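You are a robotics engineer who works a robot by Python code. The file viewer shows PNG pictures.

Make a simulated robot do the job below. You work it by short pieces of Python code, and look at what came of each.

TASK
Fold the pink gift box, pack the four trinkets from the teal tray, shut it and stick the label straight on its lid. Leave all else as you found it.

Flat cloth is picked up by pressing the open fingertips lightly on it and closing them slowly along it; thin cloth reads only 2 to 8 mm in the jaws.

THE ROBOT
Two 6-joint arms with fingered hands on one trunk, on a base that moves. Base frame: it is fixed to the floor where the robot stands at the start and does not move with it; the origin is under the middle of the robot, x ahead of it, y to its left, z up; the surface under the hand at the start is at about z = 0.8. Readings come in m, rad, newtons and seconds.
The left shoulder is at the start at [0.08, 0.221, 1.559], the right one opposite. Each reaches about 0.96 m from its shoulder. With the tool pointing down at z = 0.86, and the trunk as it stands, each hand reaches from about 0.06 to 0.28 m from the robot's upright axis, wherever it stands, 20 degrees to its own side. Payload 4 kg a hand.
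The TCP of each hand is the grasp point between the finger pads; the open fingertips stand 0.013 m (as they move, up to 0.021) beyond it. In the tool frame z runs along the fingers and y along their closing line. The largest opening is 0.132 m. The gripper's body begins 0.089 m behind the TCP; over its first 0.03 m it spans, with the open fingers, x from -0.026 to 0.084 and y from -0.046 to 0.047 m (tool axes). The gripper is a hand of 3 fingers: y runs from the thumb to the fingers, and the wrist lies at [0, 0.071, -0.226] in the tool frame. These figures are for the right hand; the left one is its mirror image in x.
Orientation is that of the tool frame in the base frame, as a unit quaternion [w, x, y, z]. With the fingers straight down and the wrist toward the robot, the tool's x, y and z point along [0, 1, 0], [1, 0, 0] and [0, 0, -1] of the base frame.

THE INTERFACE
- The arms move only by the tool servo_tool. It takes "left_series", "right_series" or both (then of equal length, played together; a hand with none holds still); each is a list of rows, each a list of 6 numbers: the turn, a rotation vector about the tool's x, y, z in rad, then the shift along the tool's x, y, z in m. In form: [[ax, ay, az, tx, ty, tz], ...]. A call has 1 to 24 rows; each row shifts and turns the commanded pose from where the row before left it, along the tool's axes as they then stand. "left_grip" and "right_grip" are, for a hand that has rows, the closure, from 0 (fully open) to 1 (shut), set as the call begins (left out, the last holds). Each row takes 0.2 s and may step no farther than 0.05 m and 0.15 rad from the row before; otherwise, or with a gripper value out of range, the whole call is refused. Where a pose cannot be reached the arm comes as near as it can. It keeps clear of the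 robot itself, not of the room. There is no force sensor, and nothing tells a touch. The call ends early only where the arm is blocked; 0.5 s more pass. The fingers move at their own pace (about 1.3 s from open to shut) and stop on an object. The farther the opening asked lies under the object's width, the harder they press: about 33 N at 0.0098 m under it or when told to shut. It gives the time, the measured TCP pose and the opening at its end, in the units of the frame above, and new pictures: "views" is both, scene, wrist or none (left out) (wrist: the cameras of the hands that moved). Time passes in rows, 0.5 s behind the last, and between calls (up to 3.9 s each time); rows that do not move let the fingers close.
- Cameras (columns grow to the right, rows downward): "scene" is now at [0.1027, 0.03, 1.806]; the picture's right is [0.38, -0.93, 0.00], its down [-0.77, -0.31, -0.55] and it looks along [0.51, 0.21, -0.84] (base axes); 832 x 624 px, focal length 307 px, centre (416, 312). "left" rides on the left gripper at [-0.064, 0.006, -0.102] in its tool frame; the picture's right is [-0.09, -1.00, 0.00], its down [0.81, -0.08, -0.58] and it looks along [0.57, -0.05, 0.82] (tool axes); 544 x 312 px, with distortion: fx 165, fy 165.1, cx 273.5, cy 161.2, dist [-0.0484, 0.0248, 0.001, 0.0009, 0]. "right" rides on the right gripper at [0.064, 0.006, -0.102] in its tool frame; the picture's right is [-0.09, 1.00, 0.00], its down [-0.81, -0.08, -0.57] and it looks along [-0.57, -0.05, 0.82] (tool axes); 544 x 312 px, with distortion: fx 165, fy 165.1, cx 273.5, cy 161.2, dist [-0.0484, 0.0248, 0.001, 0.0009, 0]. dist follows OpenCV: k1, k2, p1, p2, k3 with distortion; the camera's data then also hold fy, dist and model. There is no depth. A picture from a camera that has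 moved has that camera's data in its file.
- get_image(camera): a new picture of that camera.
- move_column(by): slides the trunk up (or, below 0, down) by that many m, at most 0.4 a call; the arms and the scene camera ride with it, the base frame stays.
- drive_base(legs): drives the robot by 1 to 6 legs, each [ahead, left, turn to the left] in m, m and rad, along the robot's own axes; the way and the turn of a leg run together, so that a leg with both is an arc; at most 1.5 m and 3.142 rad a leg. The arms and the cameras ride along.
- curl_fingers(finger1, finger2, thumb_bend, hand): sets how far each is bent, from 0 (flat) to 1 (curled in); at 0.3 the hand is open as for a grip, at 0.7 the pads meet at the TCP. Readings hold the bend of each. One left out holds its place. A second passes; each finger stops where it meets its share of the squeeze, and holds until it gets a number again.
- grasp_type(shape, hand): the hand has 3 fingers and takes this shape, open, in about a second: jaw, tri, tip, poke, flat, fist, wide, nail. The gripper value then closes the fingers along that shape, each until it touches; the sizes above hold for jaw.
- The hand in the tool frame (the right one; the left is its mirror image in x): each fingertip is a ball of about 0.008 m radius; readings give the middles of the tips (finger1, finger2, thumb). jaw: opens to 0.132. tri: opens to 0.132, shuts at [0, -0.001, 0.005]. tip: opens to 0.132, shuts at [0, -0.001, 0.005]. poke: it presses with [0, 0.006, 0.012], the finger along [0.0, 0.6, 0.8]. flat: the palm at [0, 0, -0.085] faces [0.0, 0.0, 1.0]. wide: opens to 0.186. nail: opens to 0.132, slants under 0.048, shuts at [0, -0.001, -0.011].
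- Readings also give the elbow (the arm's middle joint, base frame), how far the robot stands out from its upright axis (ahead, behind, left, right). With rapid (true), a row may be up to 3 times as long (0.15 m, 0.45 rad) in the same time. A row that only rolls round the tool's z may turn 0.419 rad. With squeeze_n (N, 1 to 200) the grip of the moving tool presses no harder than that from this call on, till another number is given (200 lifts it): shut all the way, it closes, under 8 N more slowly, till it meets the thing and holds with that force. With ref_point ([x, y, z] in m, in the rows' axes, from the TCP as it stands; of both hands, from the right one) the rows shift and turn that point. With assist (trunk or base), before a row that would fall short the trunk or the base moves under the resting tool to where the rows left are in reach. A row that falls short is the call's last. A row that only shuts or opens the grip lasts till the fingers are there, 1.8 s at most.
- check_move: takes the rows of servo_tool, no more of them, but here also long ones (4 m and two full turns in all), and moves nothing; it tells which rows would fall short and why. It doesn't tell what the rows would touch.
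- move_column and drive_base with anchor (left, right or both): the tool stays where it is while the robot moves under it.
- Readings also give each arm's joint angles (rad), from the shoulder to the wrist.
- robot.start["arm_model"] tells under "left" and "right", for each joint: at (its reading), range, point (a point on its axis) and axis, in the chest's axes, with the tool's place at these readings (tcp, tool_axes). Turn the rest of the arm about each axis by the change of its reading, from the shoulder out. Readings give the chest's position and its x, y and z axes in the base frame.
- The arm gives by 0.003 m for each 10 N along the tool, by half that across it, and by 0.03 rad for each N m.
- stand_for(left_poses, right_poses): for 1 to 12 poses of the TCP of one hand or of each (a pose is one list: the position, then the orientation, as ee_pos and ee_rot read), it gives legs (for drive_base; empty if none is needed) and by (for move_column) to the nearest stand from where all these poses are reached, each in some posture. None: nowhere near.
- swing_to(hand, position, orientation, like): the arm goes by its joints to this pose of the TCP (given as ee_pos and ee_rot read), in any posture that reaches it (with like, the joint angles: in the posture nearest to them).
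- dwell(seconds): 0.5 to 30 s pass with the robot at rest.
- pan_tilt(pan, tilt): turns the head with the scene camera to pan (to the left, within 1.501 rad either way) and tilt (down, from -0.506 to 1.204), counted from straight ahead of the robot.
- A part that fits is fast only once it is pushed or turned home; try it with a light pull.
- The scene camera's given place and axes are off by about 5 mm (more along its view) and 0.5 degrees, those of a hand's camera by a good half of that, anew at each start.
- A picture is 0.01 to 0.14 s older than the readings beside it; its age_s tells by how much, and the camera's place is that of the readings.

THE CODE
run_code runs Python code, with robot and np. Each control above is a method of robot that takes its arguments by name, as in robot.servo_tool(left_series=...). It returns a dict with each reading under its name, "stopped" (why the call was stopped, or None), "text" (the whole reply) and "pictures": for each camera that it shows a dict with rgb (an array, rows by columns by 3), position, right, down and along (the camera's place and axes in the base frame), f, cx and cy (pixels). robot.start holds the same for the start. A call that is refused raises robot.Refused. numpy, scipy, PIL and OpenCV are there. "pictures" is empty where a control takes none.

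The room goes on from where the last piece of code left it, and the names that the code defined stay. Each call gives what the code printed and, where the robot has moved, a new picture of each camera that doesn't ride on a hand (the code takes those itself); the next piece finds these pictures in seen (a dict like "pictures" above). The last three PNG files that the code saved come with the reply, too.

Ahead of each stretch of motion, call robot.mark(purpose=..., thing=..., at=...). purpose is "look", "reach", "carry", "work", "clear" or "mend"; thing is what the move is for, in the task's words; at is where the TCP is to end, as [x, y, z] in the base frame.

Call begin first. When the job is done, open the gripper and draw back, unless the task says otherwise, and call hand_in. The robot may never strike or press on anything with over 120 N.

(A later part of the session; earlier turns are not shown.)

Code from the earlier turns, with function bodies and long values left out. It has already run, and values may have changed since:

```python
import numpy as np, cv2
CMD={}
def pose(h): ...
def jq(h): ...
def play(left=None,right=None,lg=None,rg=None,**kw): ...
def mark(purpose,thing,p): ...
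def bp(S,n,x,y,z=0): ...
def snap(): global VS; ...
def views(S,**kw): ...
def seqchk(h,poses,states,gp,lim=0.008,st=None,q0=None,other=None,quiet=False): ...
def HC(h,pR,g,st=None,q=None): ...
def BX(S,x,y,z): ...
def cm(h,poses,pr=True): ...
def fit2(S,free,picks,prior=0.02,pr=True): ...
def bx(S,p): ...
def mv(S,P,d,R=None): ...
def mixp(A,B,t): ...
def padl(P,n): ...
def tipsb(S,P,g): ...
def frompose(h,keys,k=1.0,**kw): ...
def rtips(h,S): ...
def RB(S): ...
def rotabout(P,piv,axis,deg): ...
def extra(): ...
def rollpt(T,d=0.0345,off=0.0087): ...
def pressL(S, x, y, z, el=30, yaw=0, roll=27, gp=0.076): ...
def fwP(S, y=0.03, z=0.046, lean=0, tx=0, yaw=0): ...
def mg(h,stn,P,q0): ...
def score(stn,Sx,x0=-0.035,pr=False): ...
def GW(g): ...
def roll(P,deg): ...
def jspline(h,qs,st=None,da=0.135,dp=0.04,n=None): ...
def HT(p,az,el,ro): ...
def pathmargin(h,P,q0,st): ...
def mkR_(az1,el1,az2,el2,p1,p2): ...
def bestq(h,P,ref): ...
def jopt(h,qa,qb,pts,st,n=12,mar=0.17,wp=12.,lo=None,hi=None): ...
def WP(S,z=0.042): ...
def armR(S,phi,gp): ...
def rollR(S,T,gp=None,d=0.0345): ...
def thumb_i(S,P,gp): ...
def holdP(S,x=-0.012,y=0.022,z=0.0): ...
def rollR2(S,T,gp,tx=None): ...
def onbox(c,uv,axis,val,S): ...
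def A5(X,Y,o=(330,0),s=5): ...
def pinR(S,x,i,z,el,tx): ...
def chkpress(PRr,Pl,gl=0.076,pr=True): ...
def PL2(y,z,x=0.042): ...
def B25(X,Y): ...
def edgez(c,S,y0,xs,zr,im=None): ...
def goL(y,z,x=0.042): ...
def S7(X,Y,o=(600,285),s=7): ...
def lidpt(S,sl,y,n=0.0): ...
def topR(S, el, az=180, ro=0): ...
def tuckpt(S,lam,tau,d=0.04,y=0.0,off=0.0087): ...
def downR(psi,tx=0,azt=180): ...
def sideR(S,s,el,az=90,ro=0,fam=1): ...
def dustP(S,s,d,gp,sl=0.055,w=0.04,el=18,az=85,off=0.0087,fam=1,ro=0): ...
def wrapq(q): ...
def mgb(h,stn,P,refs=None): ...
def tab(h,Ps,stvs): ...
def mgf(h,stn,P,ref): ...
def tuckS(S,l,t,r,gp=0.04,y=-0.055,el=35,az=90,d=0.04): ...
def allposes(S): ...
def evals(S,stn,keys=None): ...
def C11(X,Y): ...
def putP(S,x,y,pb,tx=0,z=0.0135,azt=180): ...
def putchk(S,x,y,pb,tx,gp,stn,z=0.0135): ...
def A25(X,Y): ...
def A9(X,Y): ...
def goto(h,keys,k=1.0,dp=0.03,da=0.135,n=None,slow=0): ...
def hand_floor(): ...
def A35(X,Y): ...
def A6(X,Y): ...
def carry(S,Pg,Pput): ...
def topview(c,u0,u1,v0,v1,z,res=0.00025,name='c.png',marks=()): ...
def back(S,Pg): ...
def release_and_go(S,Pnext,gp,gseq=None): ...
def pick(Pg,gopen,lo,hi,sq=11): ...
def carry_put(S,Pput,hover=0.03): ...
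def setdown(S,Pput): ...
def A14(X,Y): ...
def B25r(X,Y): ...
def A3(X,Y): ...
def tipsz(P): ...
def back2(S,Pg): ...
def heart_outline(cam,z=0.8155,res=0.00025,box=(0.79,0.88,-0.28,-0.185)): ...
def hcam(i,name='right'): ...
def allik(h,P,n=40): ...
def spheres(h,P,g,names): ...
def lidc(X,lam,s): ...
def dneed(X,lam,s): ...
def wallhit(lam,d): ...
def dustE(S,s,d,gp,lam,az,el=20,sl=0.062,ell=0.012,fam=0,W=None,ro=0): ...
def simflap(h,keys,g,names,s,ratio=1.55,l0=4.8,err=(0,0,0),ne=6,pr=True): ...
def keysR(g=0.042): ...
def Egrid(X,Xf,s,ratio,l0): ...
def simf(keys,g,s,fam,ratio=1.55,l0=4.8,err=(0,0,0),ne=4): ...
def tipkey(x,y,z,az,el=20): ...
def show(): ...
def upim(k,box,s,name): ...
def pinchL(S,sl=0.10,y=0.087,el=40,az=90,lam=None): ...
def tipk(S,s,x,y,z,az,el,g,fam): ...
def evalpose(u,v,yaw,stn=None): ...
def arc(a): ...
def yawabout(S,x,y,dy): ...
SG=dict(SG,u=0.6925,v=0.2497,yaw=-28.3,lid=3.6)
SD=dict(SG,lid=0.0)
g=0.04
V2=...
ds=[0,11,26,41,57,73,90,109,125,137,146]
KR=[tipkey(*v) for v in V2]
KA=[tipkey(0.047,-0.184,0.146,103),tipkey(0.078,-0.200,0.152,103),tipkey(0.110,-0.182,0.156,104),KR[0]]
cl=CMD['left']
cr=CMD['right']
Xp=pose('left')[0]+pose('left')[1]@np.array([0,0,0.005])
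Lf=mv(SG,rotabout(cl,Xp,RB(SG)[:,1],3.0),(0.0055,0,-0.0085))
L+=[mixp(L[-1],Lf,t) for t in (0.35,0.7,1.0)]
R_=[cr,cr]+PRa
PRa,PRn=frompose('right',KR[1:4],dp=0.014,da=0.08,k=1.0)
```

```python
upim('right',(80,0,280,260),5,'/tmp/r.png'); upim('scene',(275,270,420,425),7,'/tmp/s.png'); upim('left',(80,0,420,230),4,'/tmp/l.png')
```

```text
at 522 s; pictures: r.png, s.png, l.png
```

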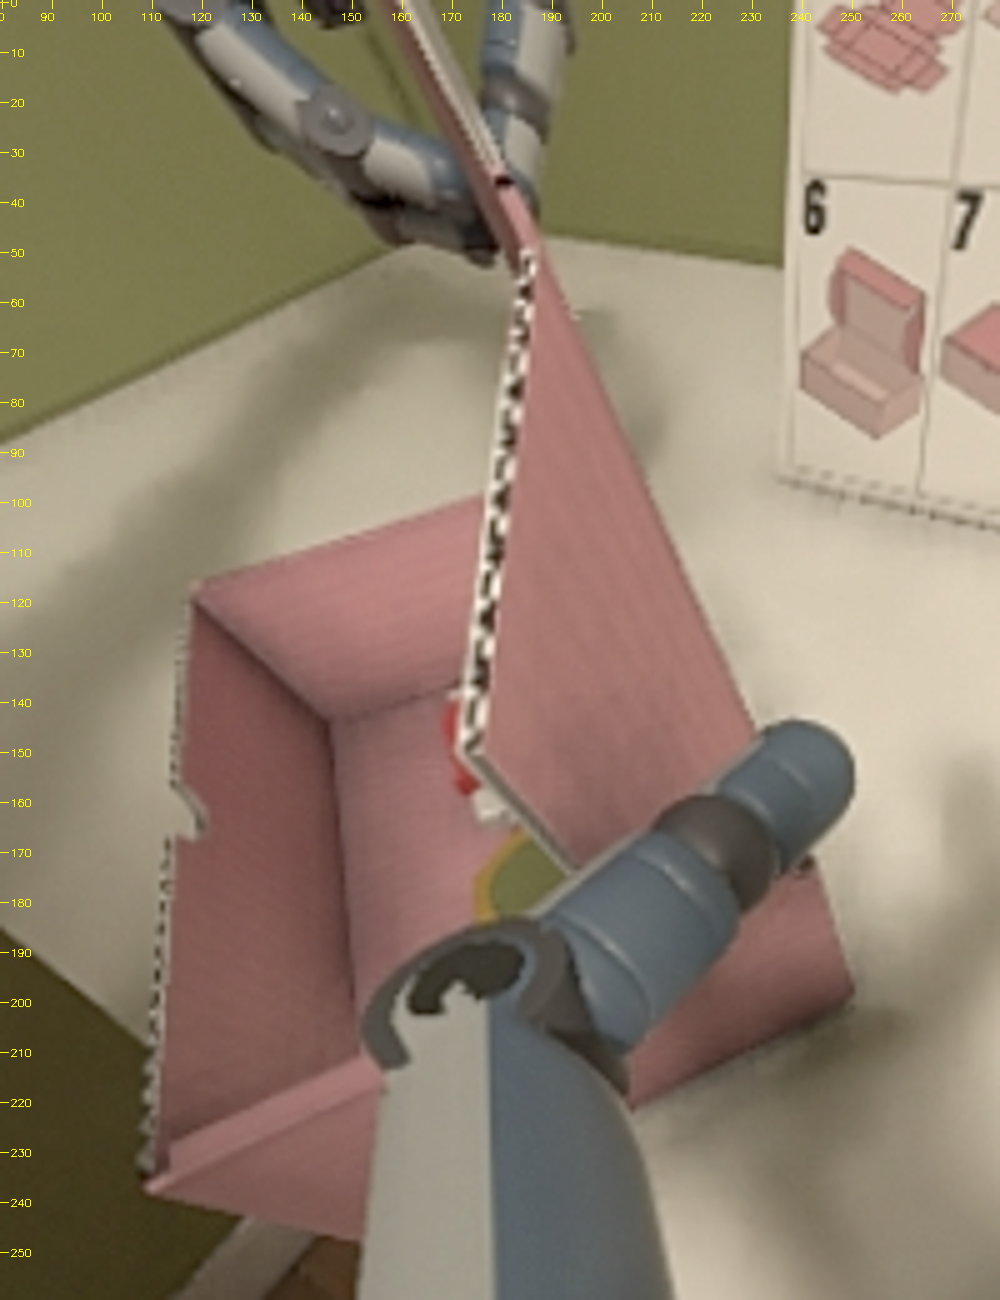

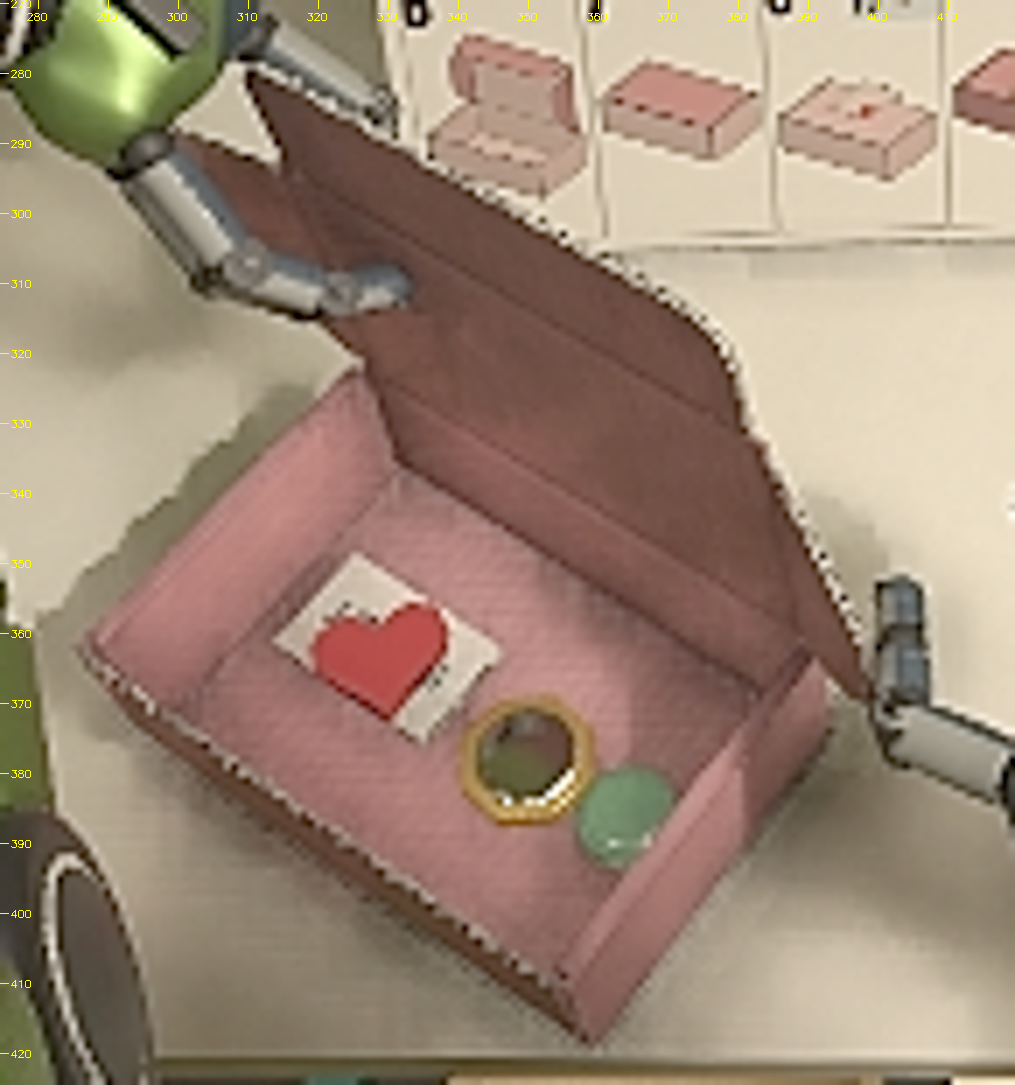

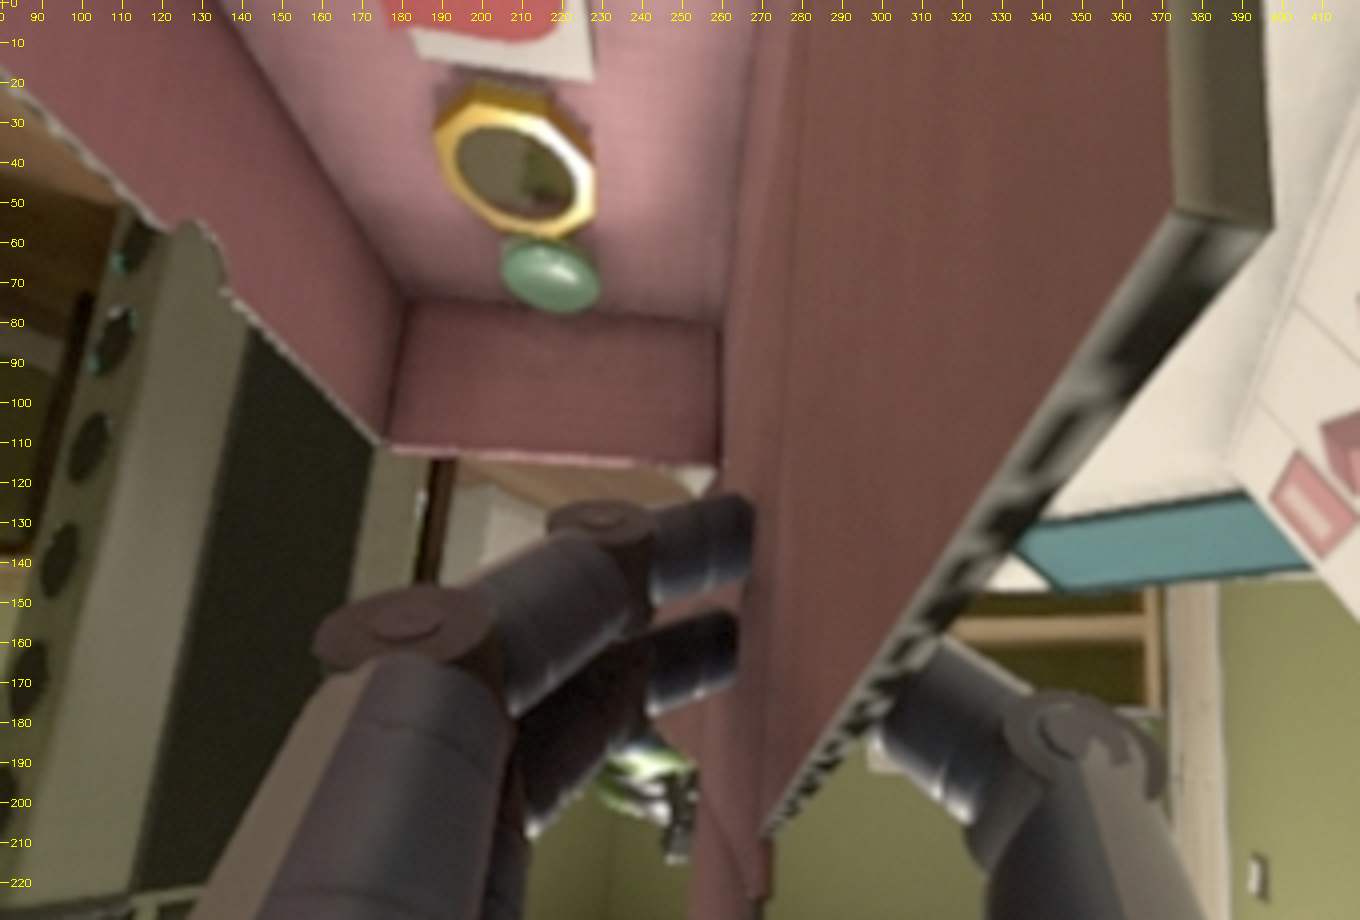

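```python
picks=[('right','base',(0.079,-0.12,-0.001),250,198),('right','base',(-0.079,-0.12,0.0765),108.5,238),('right','base',(-0.076,0.1105,0.001),146,144),('right','base',(-0.077,0.1105,0.0765),119,119),
('right','dR',(0.2717,-0.1736),174,150),('right','lid',(0.3027,-0.105),180,35.5),('right','dR',(0.2967,-0.1073),185,50),
('left','base',(-0.076,-0.1105,0.001),181,75),('left','base',(-0.076,-0.1105,0.0765),176,110),('left','base',(0.076,-0.1105,0.001),259,80),
('scene','base',(-0.079,0.119,0.0765),286,362),('scene','base',(-0.079,-0.12,0),359,419),('scene','base',(0.079,-0.12,0),393,374),('scene','base',(0.077,0.115,0.0765),325.5,322)]
SE=fit2(dict(SD,yaw=-34,dR=20),['u','v','yaw','lid','dR'],picks)
S_=fit2(dict(SD,yaw=-34,dR=20),['u','v','yaw','lid','dR','z','pitch','roll','B'],picks)
print(rtips('left',SE),rtips('right',SE))
```

```text
{'u': 0.6856, 'v': 0.2606, 'yaw': -33.8885, 'lid': -2.1716, 'dR': 24.1398} res [ 2.   1.5  0.7  2.9  3.5  3.5  1.9  3.1  0.   0.3 -0.9 -2.4 -0.5 -4.4 -0.5 -6.4 -2.2 -4.2  1.7  0.3  0.   1.5  0.6  1.7  1.  -0.3  1.   0.5]
{'u': 0.6851, 'v': 0.2616, 'yaw': -33.106, 'lid': -13.8583, 'dR': 23.0211, 'z': 0.8062, 'pitch': 3.3292, 'roll': 0.0654, 'B': 100.7789} res [ 1.9  0.7 -1.2 -0.6 -0.2  1.6 -0.9 -0.7  0.   0.   0.2  1.1 -0.2 -1.2 -0.7 -2.2  0.2  0.5  2.  -0.5 -0.5 -0.2  0.4  0.8  0.7 -0.6  1.1 -0.1]
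[array([0.0734, 0.0786, 0.1723]), array([0.074 , 0.0627, 0.1889]), array([0.0869, 0.0722, 0.1808])] [array([ 0.1387, -0.1766,  0.1666]), array([ 0.1348, -0.1837,  0.1447]), array([ 0.0857, -0.1553,  0.1559])]
at 522 s; pictures: none, as the robot has not moved
```

```python
S_=fit2(dict(SD,yaw=-34,dR=20),['u','v','yaw','lid','dR','z','pitch','roll'],picks)
print([np.round(bp(S_,'base',x,y),4) for x in (-0.079,0.079) for y in (-0.12,0.12)])
SH=S_
Sfl=dict(SH,pitch=0,roll=0,z=0.8022)
print('crease',np.round(bx(Sfl,lidpt(SH,0.088,-0.1073)),4),np.round(bx(Sfl,lidpt(SH,0.0,-0.1073)),4))
# flat stand-in whose crease coincides with the real one at s=0.088
dxx=bx(Sfl,lidpt(SH,0.088,-0.1073))-np.array([0.0772,-0.1073,0.163])
o=BX(Sfl,dxx[0],dxx[1],0);SD=dict(Sfl,u=o[0],v=o[1],lid=0,B=90);print(dxx,SD['u'],SD['v'],SD['yaw'],rtips('right',SD))
g=0.04
KR=[dustE(SD,-1,d,g,0,az,el=el,ell=e,sl=0.09) for d,az,el,e in ((29,127,25,0.029),(40,134,31,0.026),(54,136,33,0.026),(68,134,33,0.028))]
KR+=[tipk(SD,-1,x,y,z,az,el,g,0) for x,y,z,az,el in ((0.029,-0.122,0.158,121,29),(0.033,-0.108,0.160,104,24),(0.038,-0.095,0.162,95,21),(0.041,-0.082,0.163,92,20),(0.043,-0.070,0.163,92,20))]
for P in KR: print(tipsb(SD,P,g)[2],end=' ')
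print()
for err in ((0,0,0),(0.004,0,0),(-0.004,0,0),(0,0.004,0),(0,-0.004,0)):
    o=simf([pose('right')]+KR,g,-1,0,100,l0=0,err=err)[3::4];print(err,' '.join('%.0f/%.0f(%.0f)'%(a,b,c_*1000) for a,b,c_ in o))
PRa,PRn=frompose('right',KR[:4],dp=0.012,da=0.08,k=1.0)
seqchk('right',PRn,[dict(SD,dR=d) for d in np.linspace(26,70,len(PRn))],[g]*len(PRn),0.006);cm('right',PRa)
```

```text
{'u': 0.6846, 'v': 0.2621, 'yaw': -32.9939, 'lid': 3.7963, 'dR': 26.8744, 'z': 0.8052, 'pitch': 3.9274, 'roll': -0.1373} res [ 1.7  1.1 -0.9 -1.1 -0.4  2.  -0.6 -0.5  0.   0.5 -0.3  0.8  0.3 -1.8 -0.9 -2.2  0.3  0.5  1.8 -1.2 -0.5 -0.1  0.4  0.9  0.5 -0.4  1.1  0.3]
[array([0.5532, 0.2044, 0.8109]), array([0.6838, 0.4057, 0.8103]), array([0.6854, 0.1185, 0.8001]), array([0.816 , 0.3198, 0.7995])]
crease [ 0.0838 -0.1069  0.1607] [ 0.0828 -0.1071  0.0727]
[ 0.0066  0.0004 -0.0023] 0.6903390067054882 0.2588317326223013 -32.993922137853744 [array([ 0.131 , -0.1798,  0.1666]), array([ 0.1269, -0.1869,  0.1447]), array([ 0.0783, -0.1577,  0.1559])]
[ 0.0744 -0.1628  0.1558] [ 0.0588 -0.1603  0.1559] [ 0.0474 -0.1495  0.1553] [ 0.0434 -0.1347  0.1537] [ 0.029  -0.122   0.1588] [ 0.033  -0.108   0.1608] [ 0.038  -0.095   0.1628] [ 0.041  -0.082   0.1638] [ 0.043  -0.07    0.1638] 
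(0, 0, 0) 0/29(12) 0/41(11) 0/55(16) 0/68(25) 0/83(18) -0/101(23) -1/120(25) -2/135(21) -2/146(14)
(0.004, 0, 0) 0/27(12) 0/40(12) 0/54(18) 0/67(28) 0/82(22) -0/102(27) -2/123(29) -2/139(24) -2/150(17)
(-0.004, 0, 0) 0/31(11) 0/43(10) 0/56(14) 0/69(22) 0/83(14) -0/100(19) -1/118(22) -2/132(18) -2/142(11)
(0, 0.004, 0) 0/32(16) 0/45(15) 0/58(20) 0/72(28) 0/88(19) -0/106(23) -2/124(23) -2/138(18) -2/148(11)
(0, -0.004, 0) 0/26(8) 0/38(7) 0/52(13) 0/65(22) 0/78(17) 0/96(24) -1/115(27) -2/131(23) -2/143(17)
right 8 rows; ikerr 0.0001 margin [1.1  0.64 0.33 1.7  1.06 1.41] max step 0.30 other (9,) q end [-0.76 -0.43  2.21  0.38 -0.68  1.56]
    ('th1', 'dR') rows 0-7 min -2.7 mm at 6
    ('th2', 'dR') rows 0-7 min -1.2 mm at 6
   CM: every row is in reach
at 522 s; pictures: scene
```

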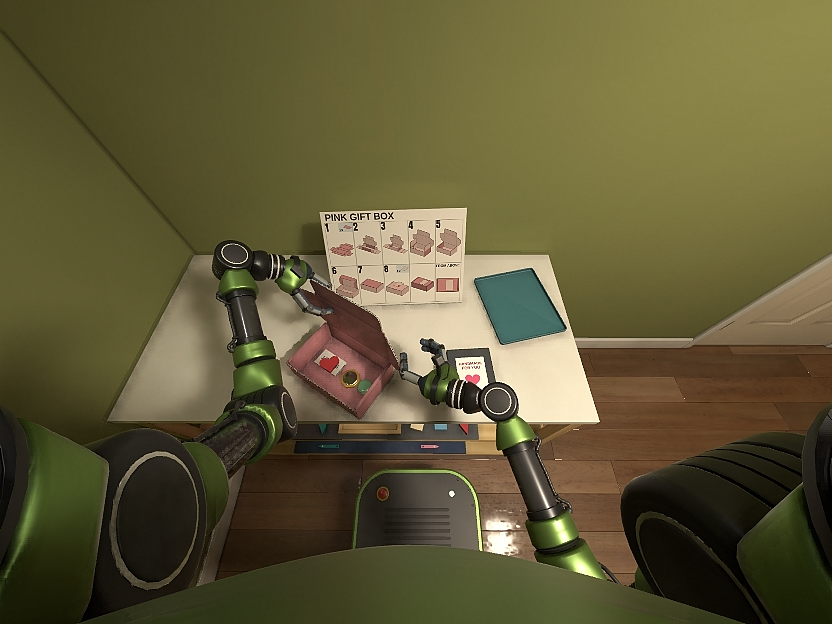

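```python
cl=mv(SD,CMD['left'],(-0.003,0,-0.0005))
play(left=padl([mixp(CMD['left'],cl,0.5),cl],len(PRa)),right=PRa,squeeze_n=40); extra(); print(rtips('left',SD),rtips('right',SD))
snap(); views(dict(SH,dR=68))
```

```text
left p [0.7929 0.2779 0.9853] err mm [ 1.6 -0.1  7.2] deg [-0.1 -0.1 -0.3] gap 0.0005 q [ 0.37  0.36  1.53  1.04 -1.74  2.86]
right p [0.6552 0.0911 0.9589] err mm [-1.5 -5.1  0.9] deg [ 0.1 -0.1 -0.1] gap 0.0399 q [-0.77 -0.45  2.22  0.37 -0.67  1.56]
['t: 523.6'] None
[array([0.0672, 0.0767, 0.1716]), array([0.0664, 0.0607, 0.1887]), array([0.0794, 0.0699, 0.1806])] [array([ 0.09  , -0.172 ,  0.1631]), array([ 0.0807, -0.1809,  0.1436]), array([ 0.0425, -0.1367,  0.1538])]
at 524 s; pictures: scene, a.png, b.png
```

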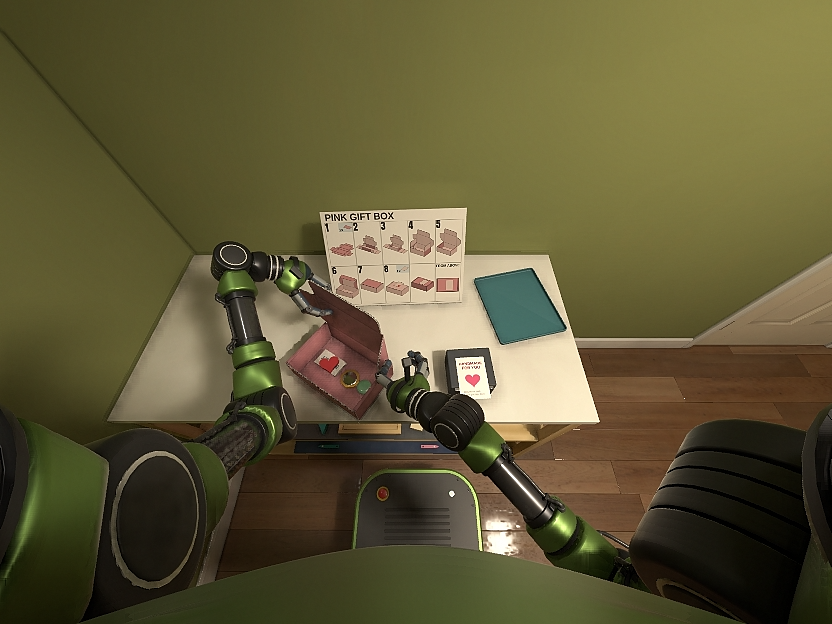

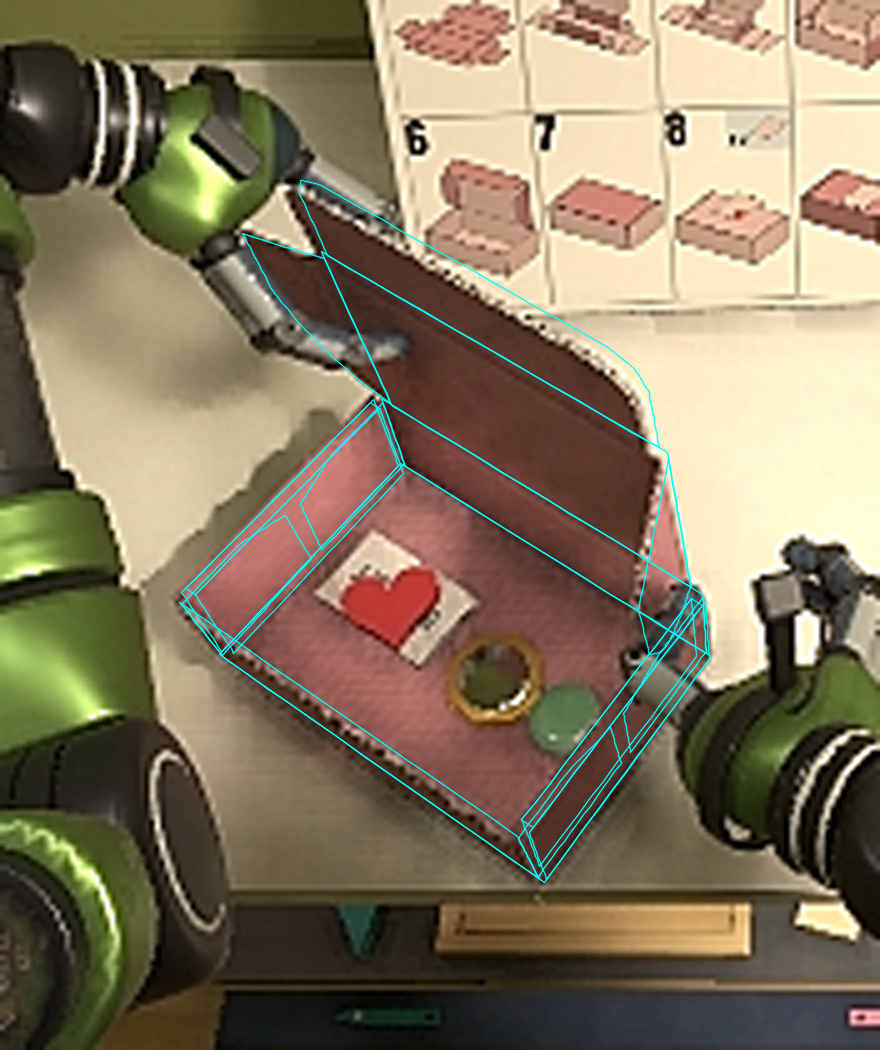

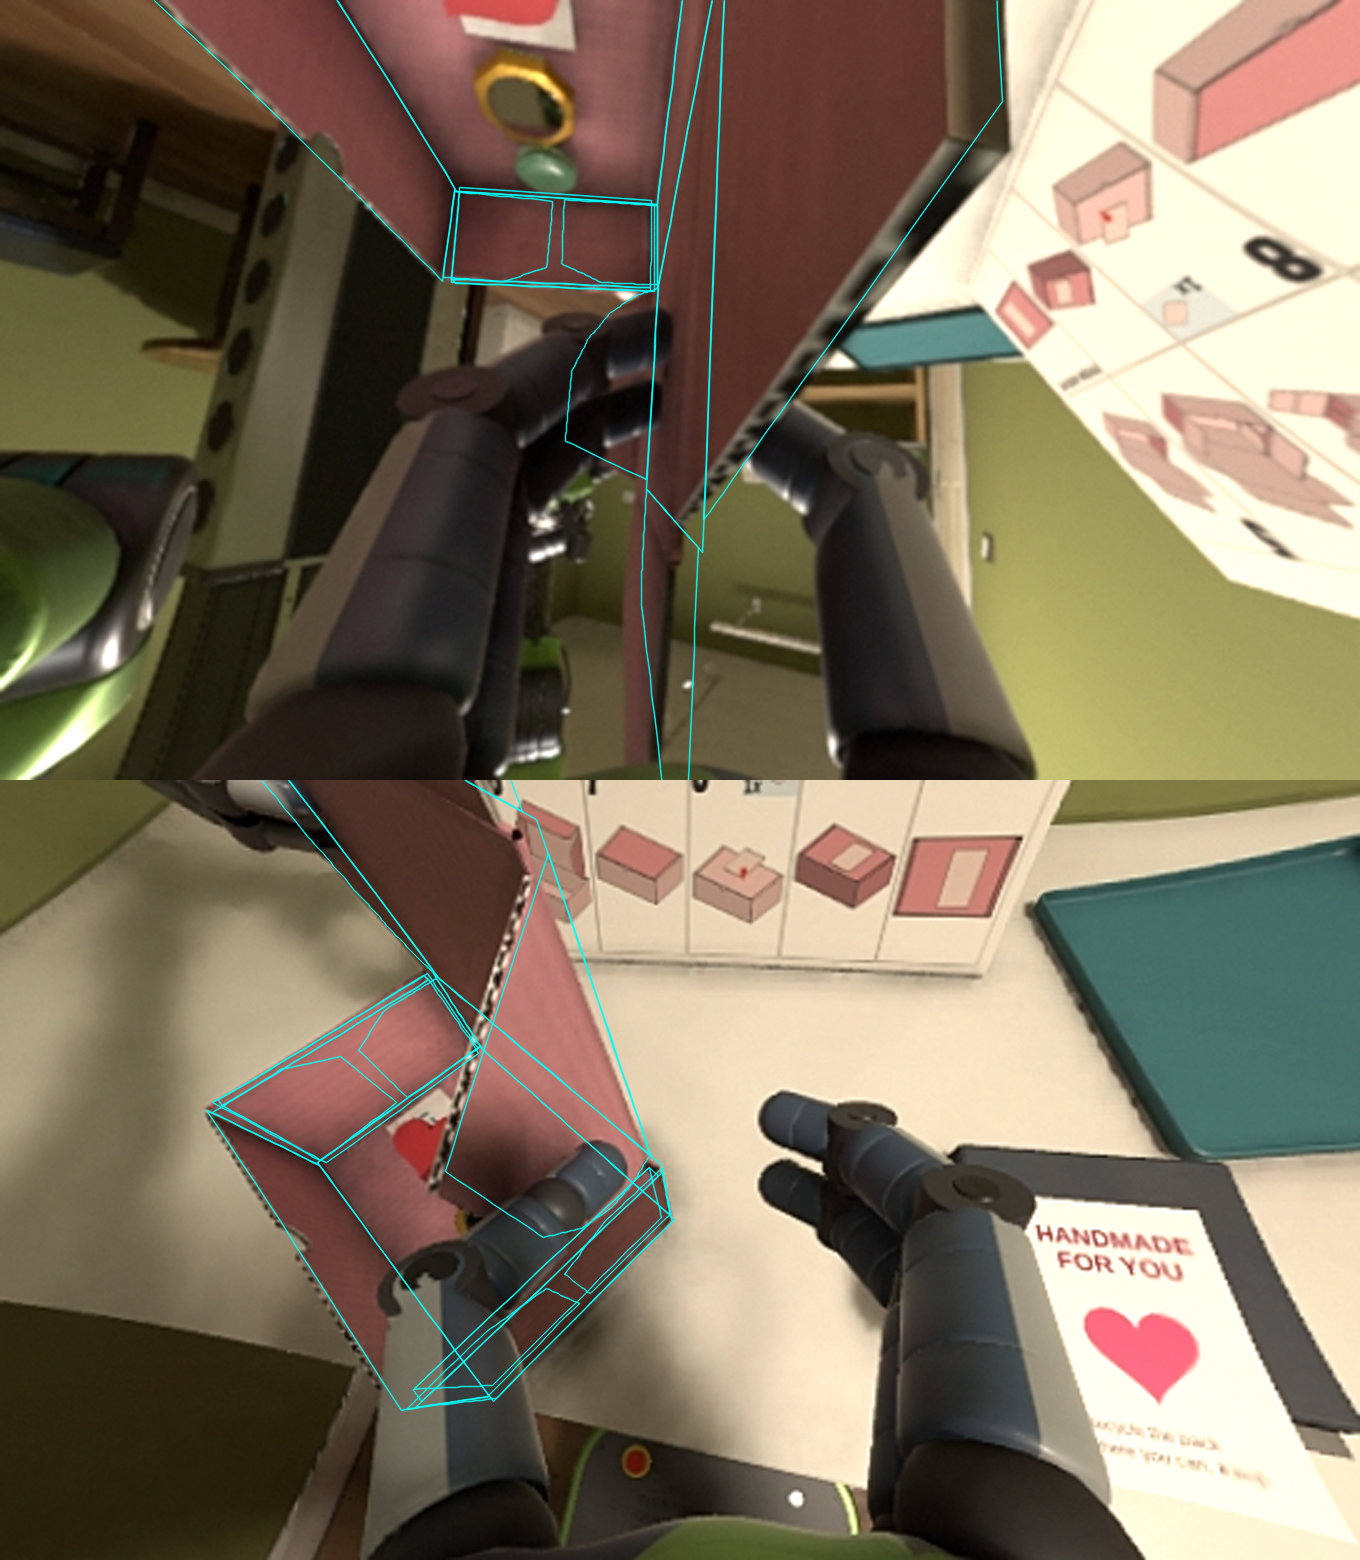

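```python
o=BX(SD,-0.0025,0,0);SD=dict(SD,u=o[0],v=o[1])
K2=[tipk(SD,-1,x,y,z,az,el,g,0) for x,y,z,az,el in ((0.033,-0.122,0.157,121,29),(0.035,-0.108,0.160,104,24),(0.038,-0.095,0.162,95,21),(0.041,-0.082,0.163,92,20),(0.043,-0.069,0.163,92,20))]
PRa,PRn=frompose('right',K2,dp=0.012,da=0.11,k=0.8)
seqchk('right',PRn,[dict(SD,dR=d) for d in np.linspace(75,146,len(PRn))],[g]*len(PRn),0.008,other=HC('left',pose('left'),0.0))
if cm('right',PRa):
    play(right=PRa); extra(); print(rtips('left',SD),rtips('right',SD))
snap(); views(dict(SH,dR=146,lid=5.5))
```

```text
right 10 rows; ikerr 0.0001 margin [1.14 0.71 0.36 1.59 0.6  1.59] max step 0.24 other (np.float64(0.113), 'f12', 'f22', 9) q end [-0.35 -0.12  1.84  1.27 -1.4   0.44]
    ('th1', 'dR') rows 0-1 min 3.7 mm at 0
    ('th2', 'dR') rows 0-9 min -8.0 mm at 8
    ('f12', 'lid') rows 5-6 min 4.8 mm at 5
    ('f12', 'dR') rows 5-5 min 7.8 mm at 5
    ('f22', 'lid') rows 5-6 min 6.0 mm at 6
   CM: every row is in reach
left p [0.7932 0.2778 0.9851] err mm [ 1.9 -0.2  7. ] deg [-0.1 -0.1 -0.3] gap 0.0007 q [ 0.37  0.36  1.53  1.04 -1.74  2.86]
right p [0.7088 0.1598 0.9663] err mm [-0.7 -3.5 -0.3] deg [ 0.1  0.3 -0.1] gap 0.0393 q [-0.35 -0.13  1.86  1.27 -1.4   0.44]
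['t: 526.2'] None
[array([0.0699, 0.0768, 0.1714]), array([0.0691, 0.0607, 0.1885]), array([0.0822, 0.07  , 0.1804])] [array([ 0.1008, -0.0649,  0.1726]), array([ 0.1   , -0.0731,  0.1507]), array([ 0.042 , -0.0682,  0.1621])]
at 526 s; pictures: scene, a.png, b.png
```

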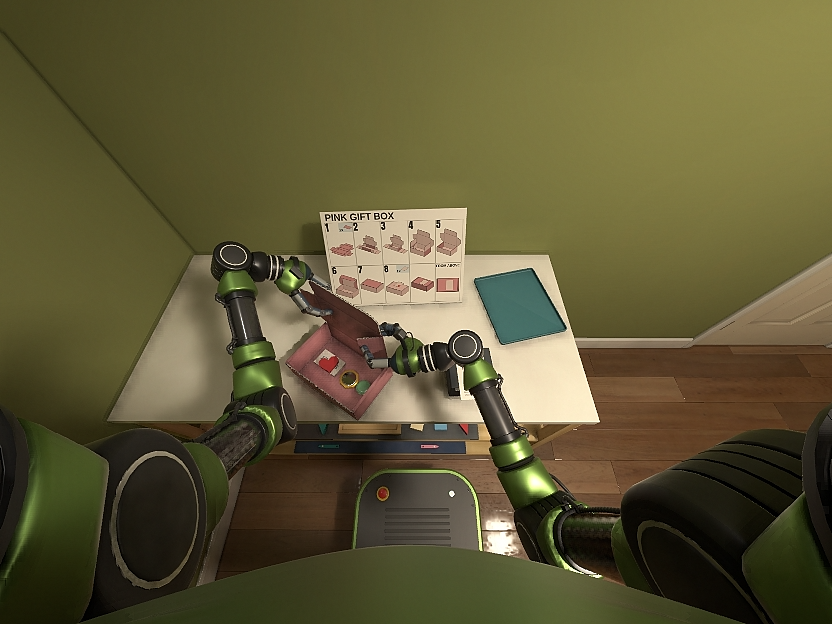

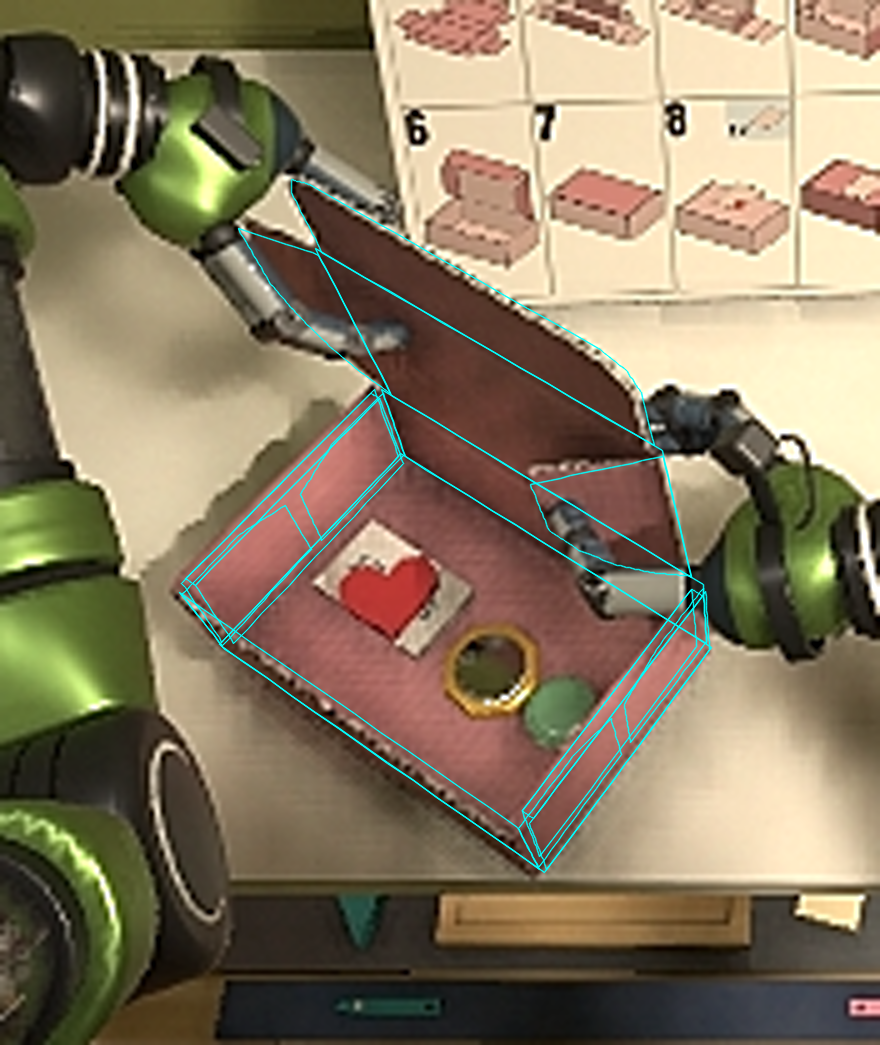

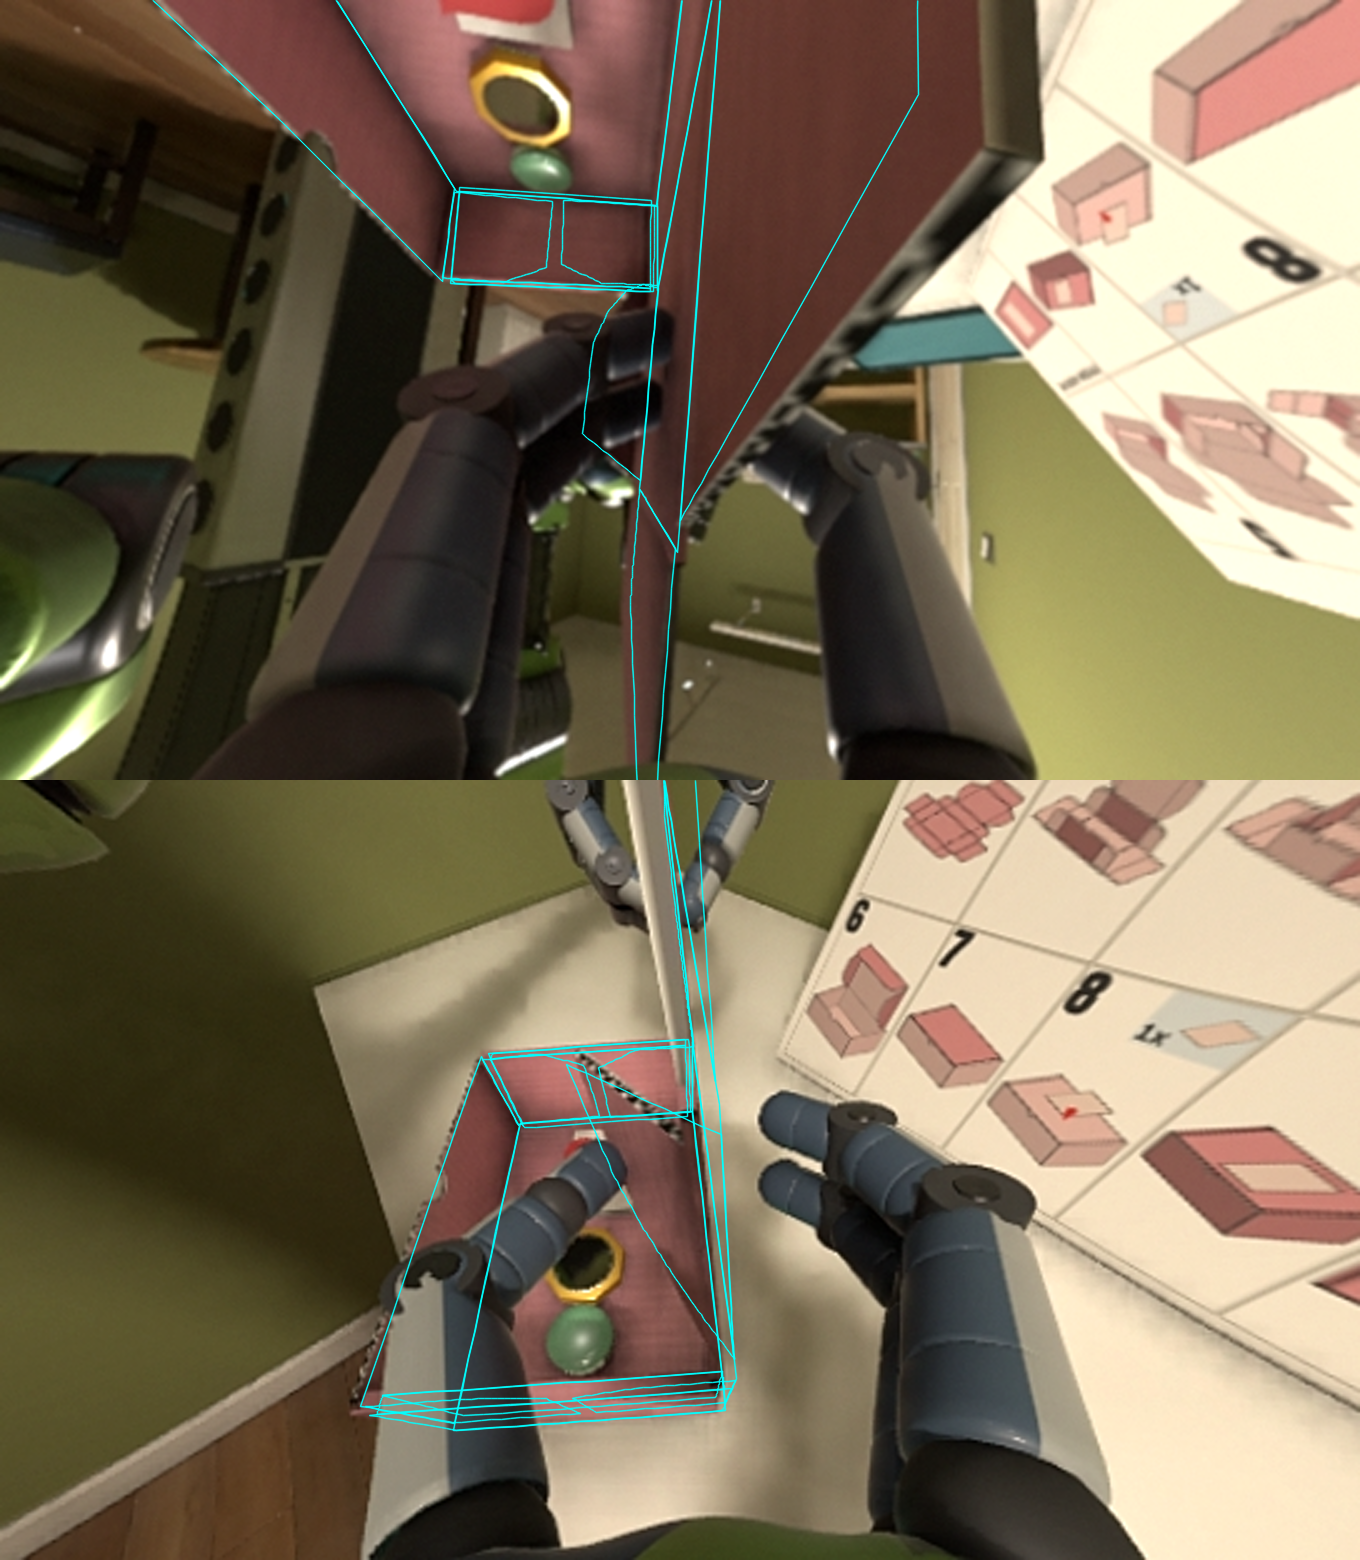

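```python
c_=CMD['right']
mark('work','pink gift box',mv(SD,pose('right'),(0,0.009,0))[0])
play(right=[mv(SD,c_,(0.0003,0.003,0)),mv(SD,c_,(0.0005,0.006,0)),mv(SD,c_,(0.0005,0.009,0))]+[mv(SD,c_,(0.0005,0.009,0))]*2,rg=1.0,squeeze_n=60); extra(); print(rtips('left',SD),rtips('right',SD))
snap(); views(dict(SH,dR=176,lid=5.5))
upim('right',(120,60,330,290),5,'/tmp/r.png')
```

```text
left p [0.7929 0.2781 0.9851] err mm [1.6 0.1 7. ] deg [-0.  -0.2 -0.1] gap 0.0008 q [ 0.37  0.36  1.53  1.03 -1.74  2.86]
right p [0.7142 0.1672 0.967 ] err mm [-0.6 -3.4  0.4] deg [ 0.2  0.3 -0.2] gap 0.0182 q [-0.36 -0.11  1.84  1.27 -1.38  0.45]
['t: 527.9'] None
[array([0.0696, 0.0768, 0.1714]), array([0.0688, 0.0607, 0.1885]), array([0.0818, 0.0701, 0.1804])] [array([ 0.0811, -0.0549,  0.1745]), array([ 0.0813, -0.0636,  0.1515]), array([ 0.0436, -0.0579,  0.1631])]
at 528 s; pictures: scene, a.png, b.png, r.png
```

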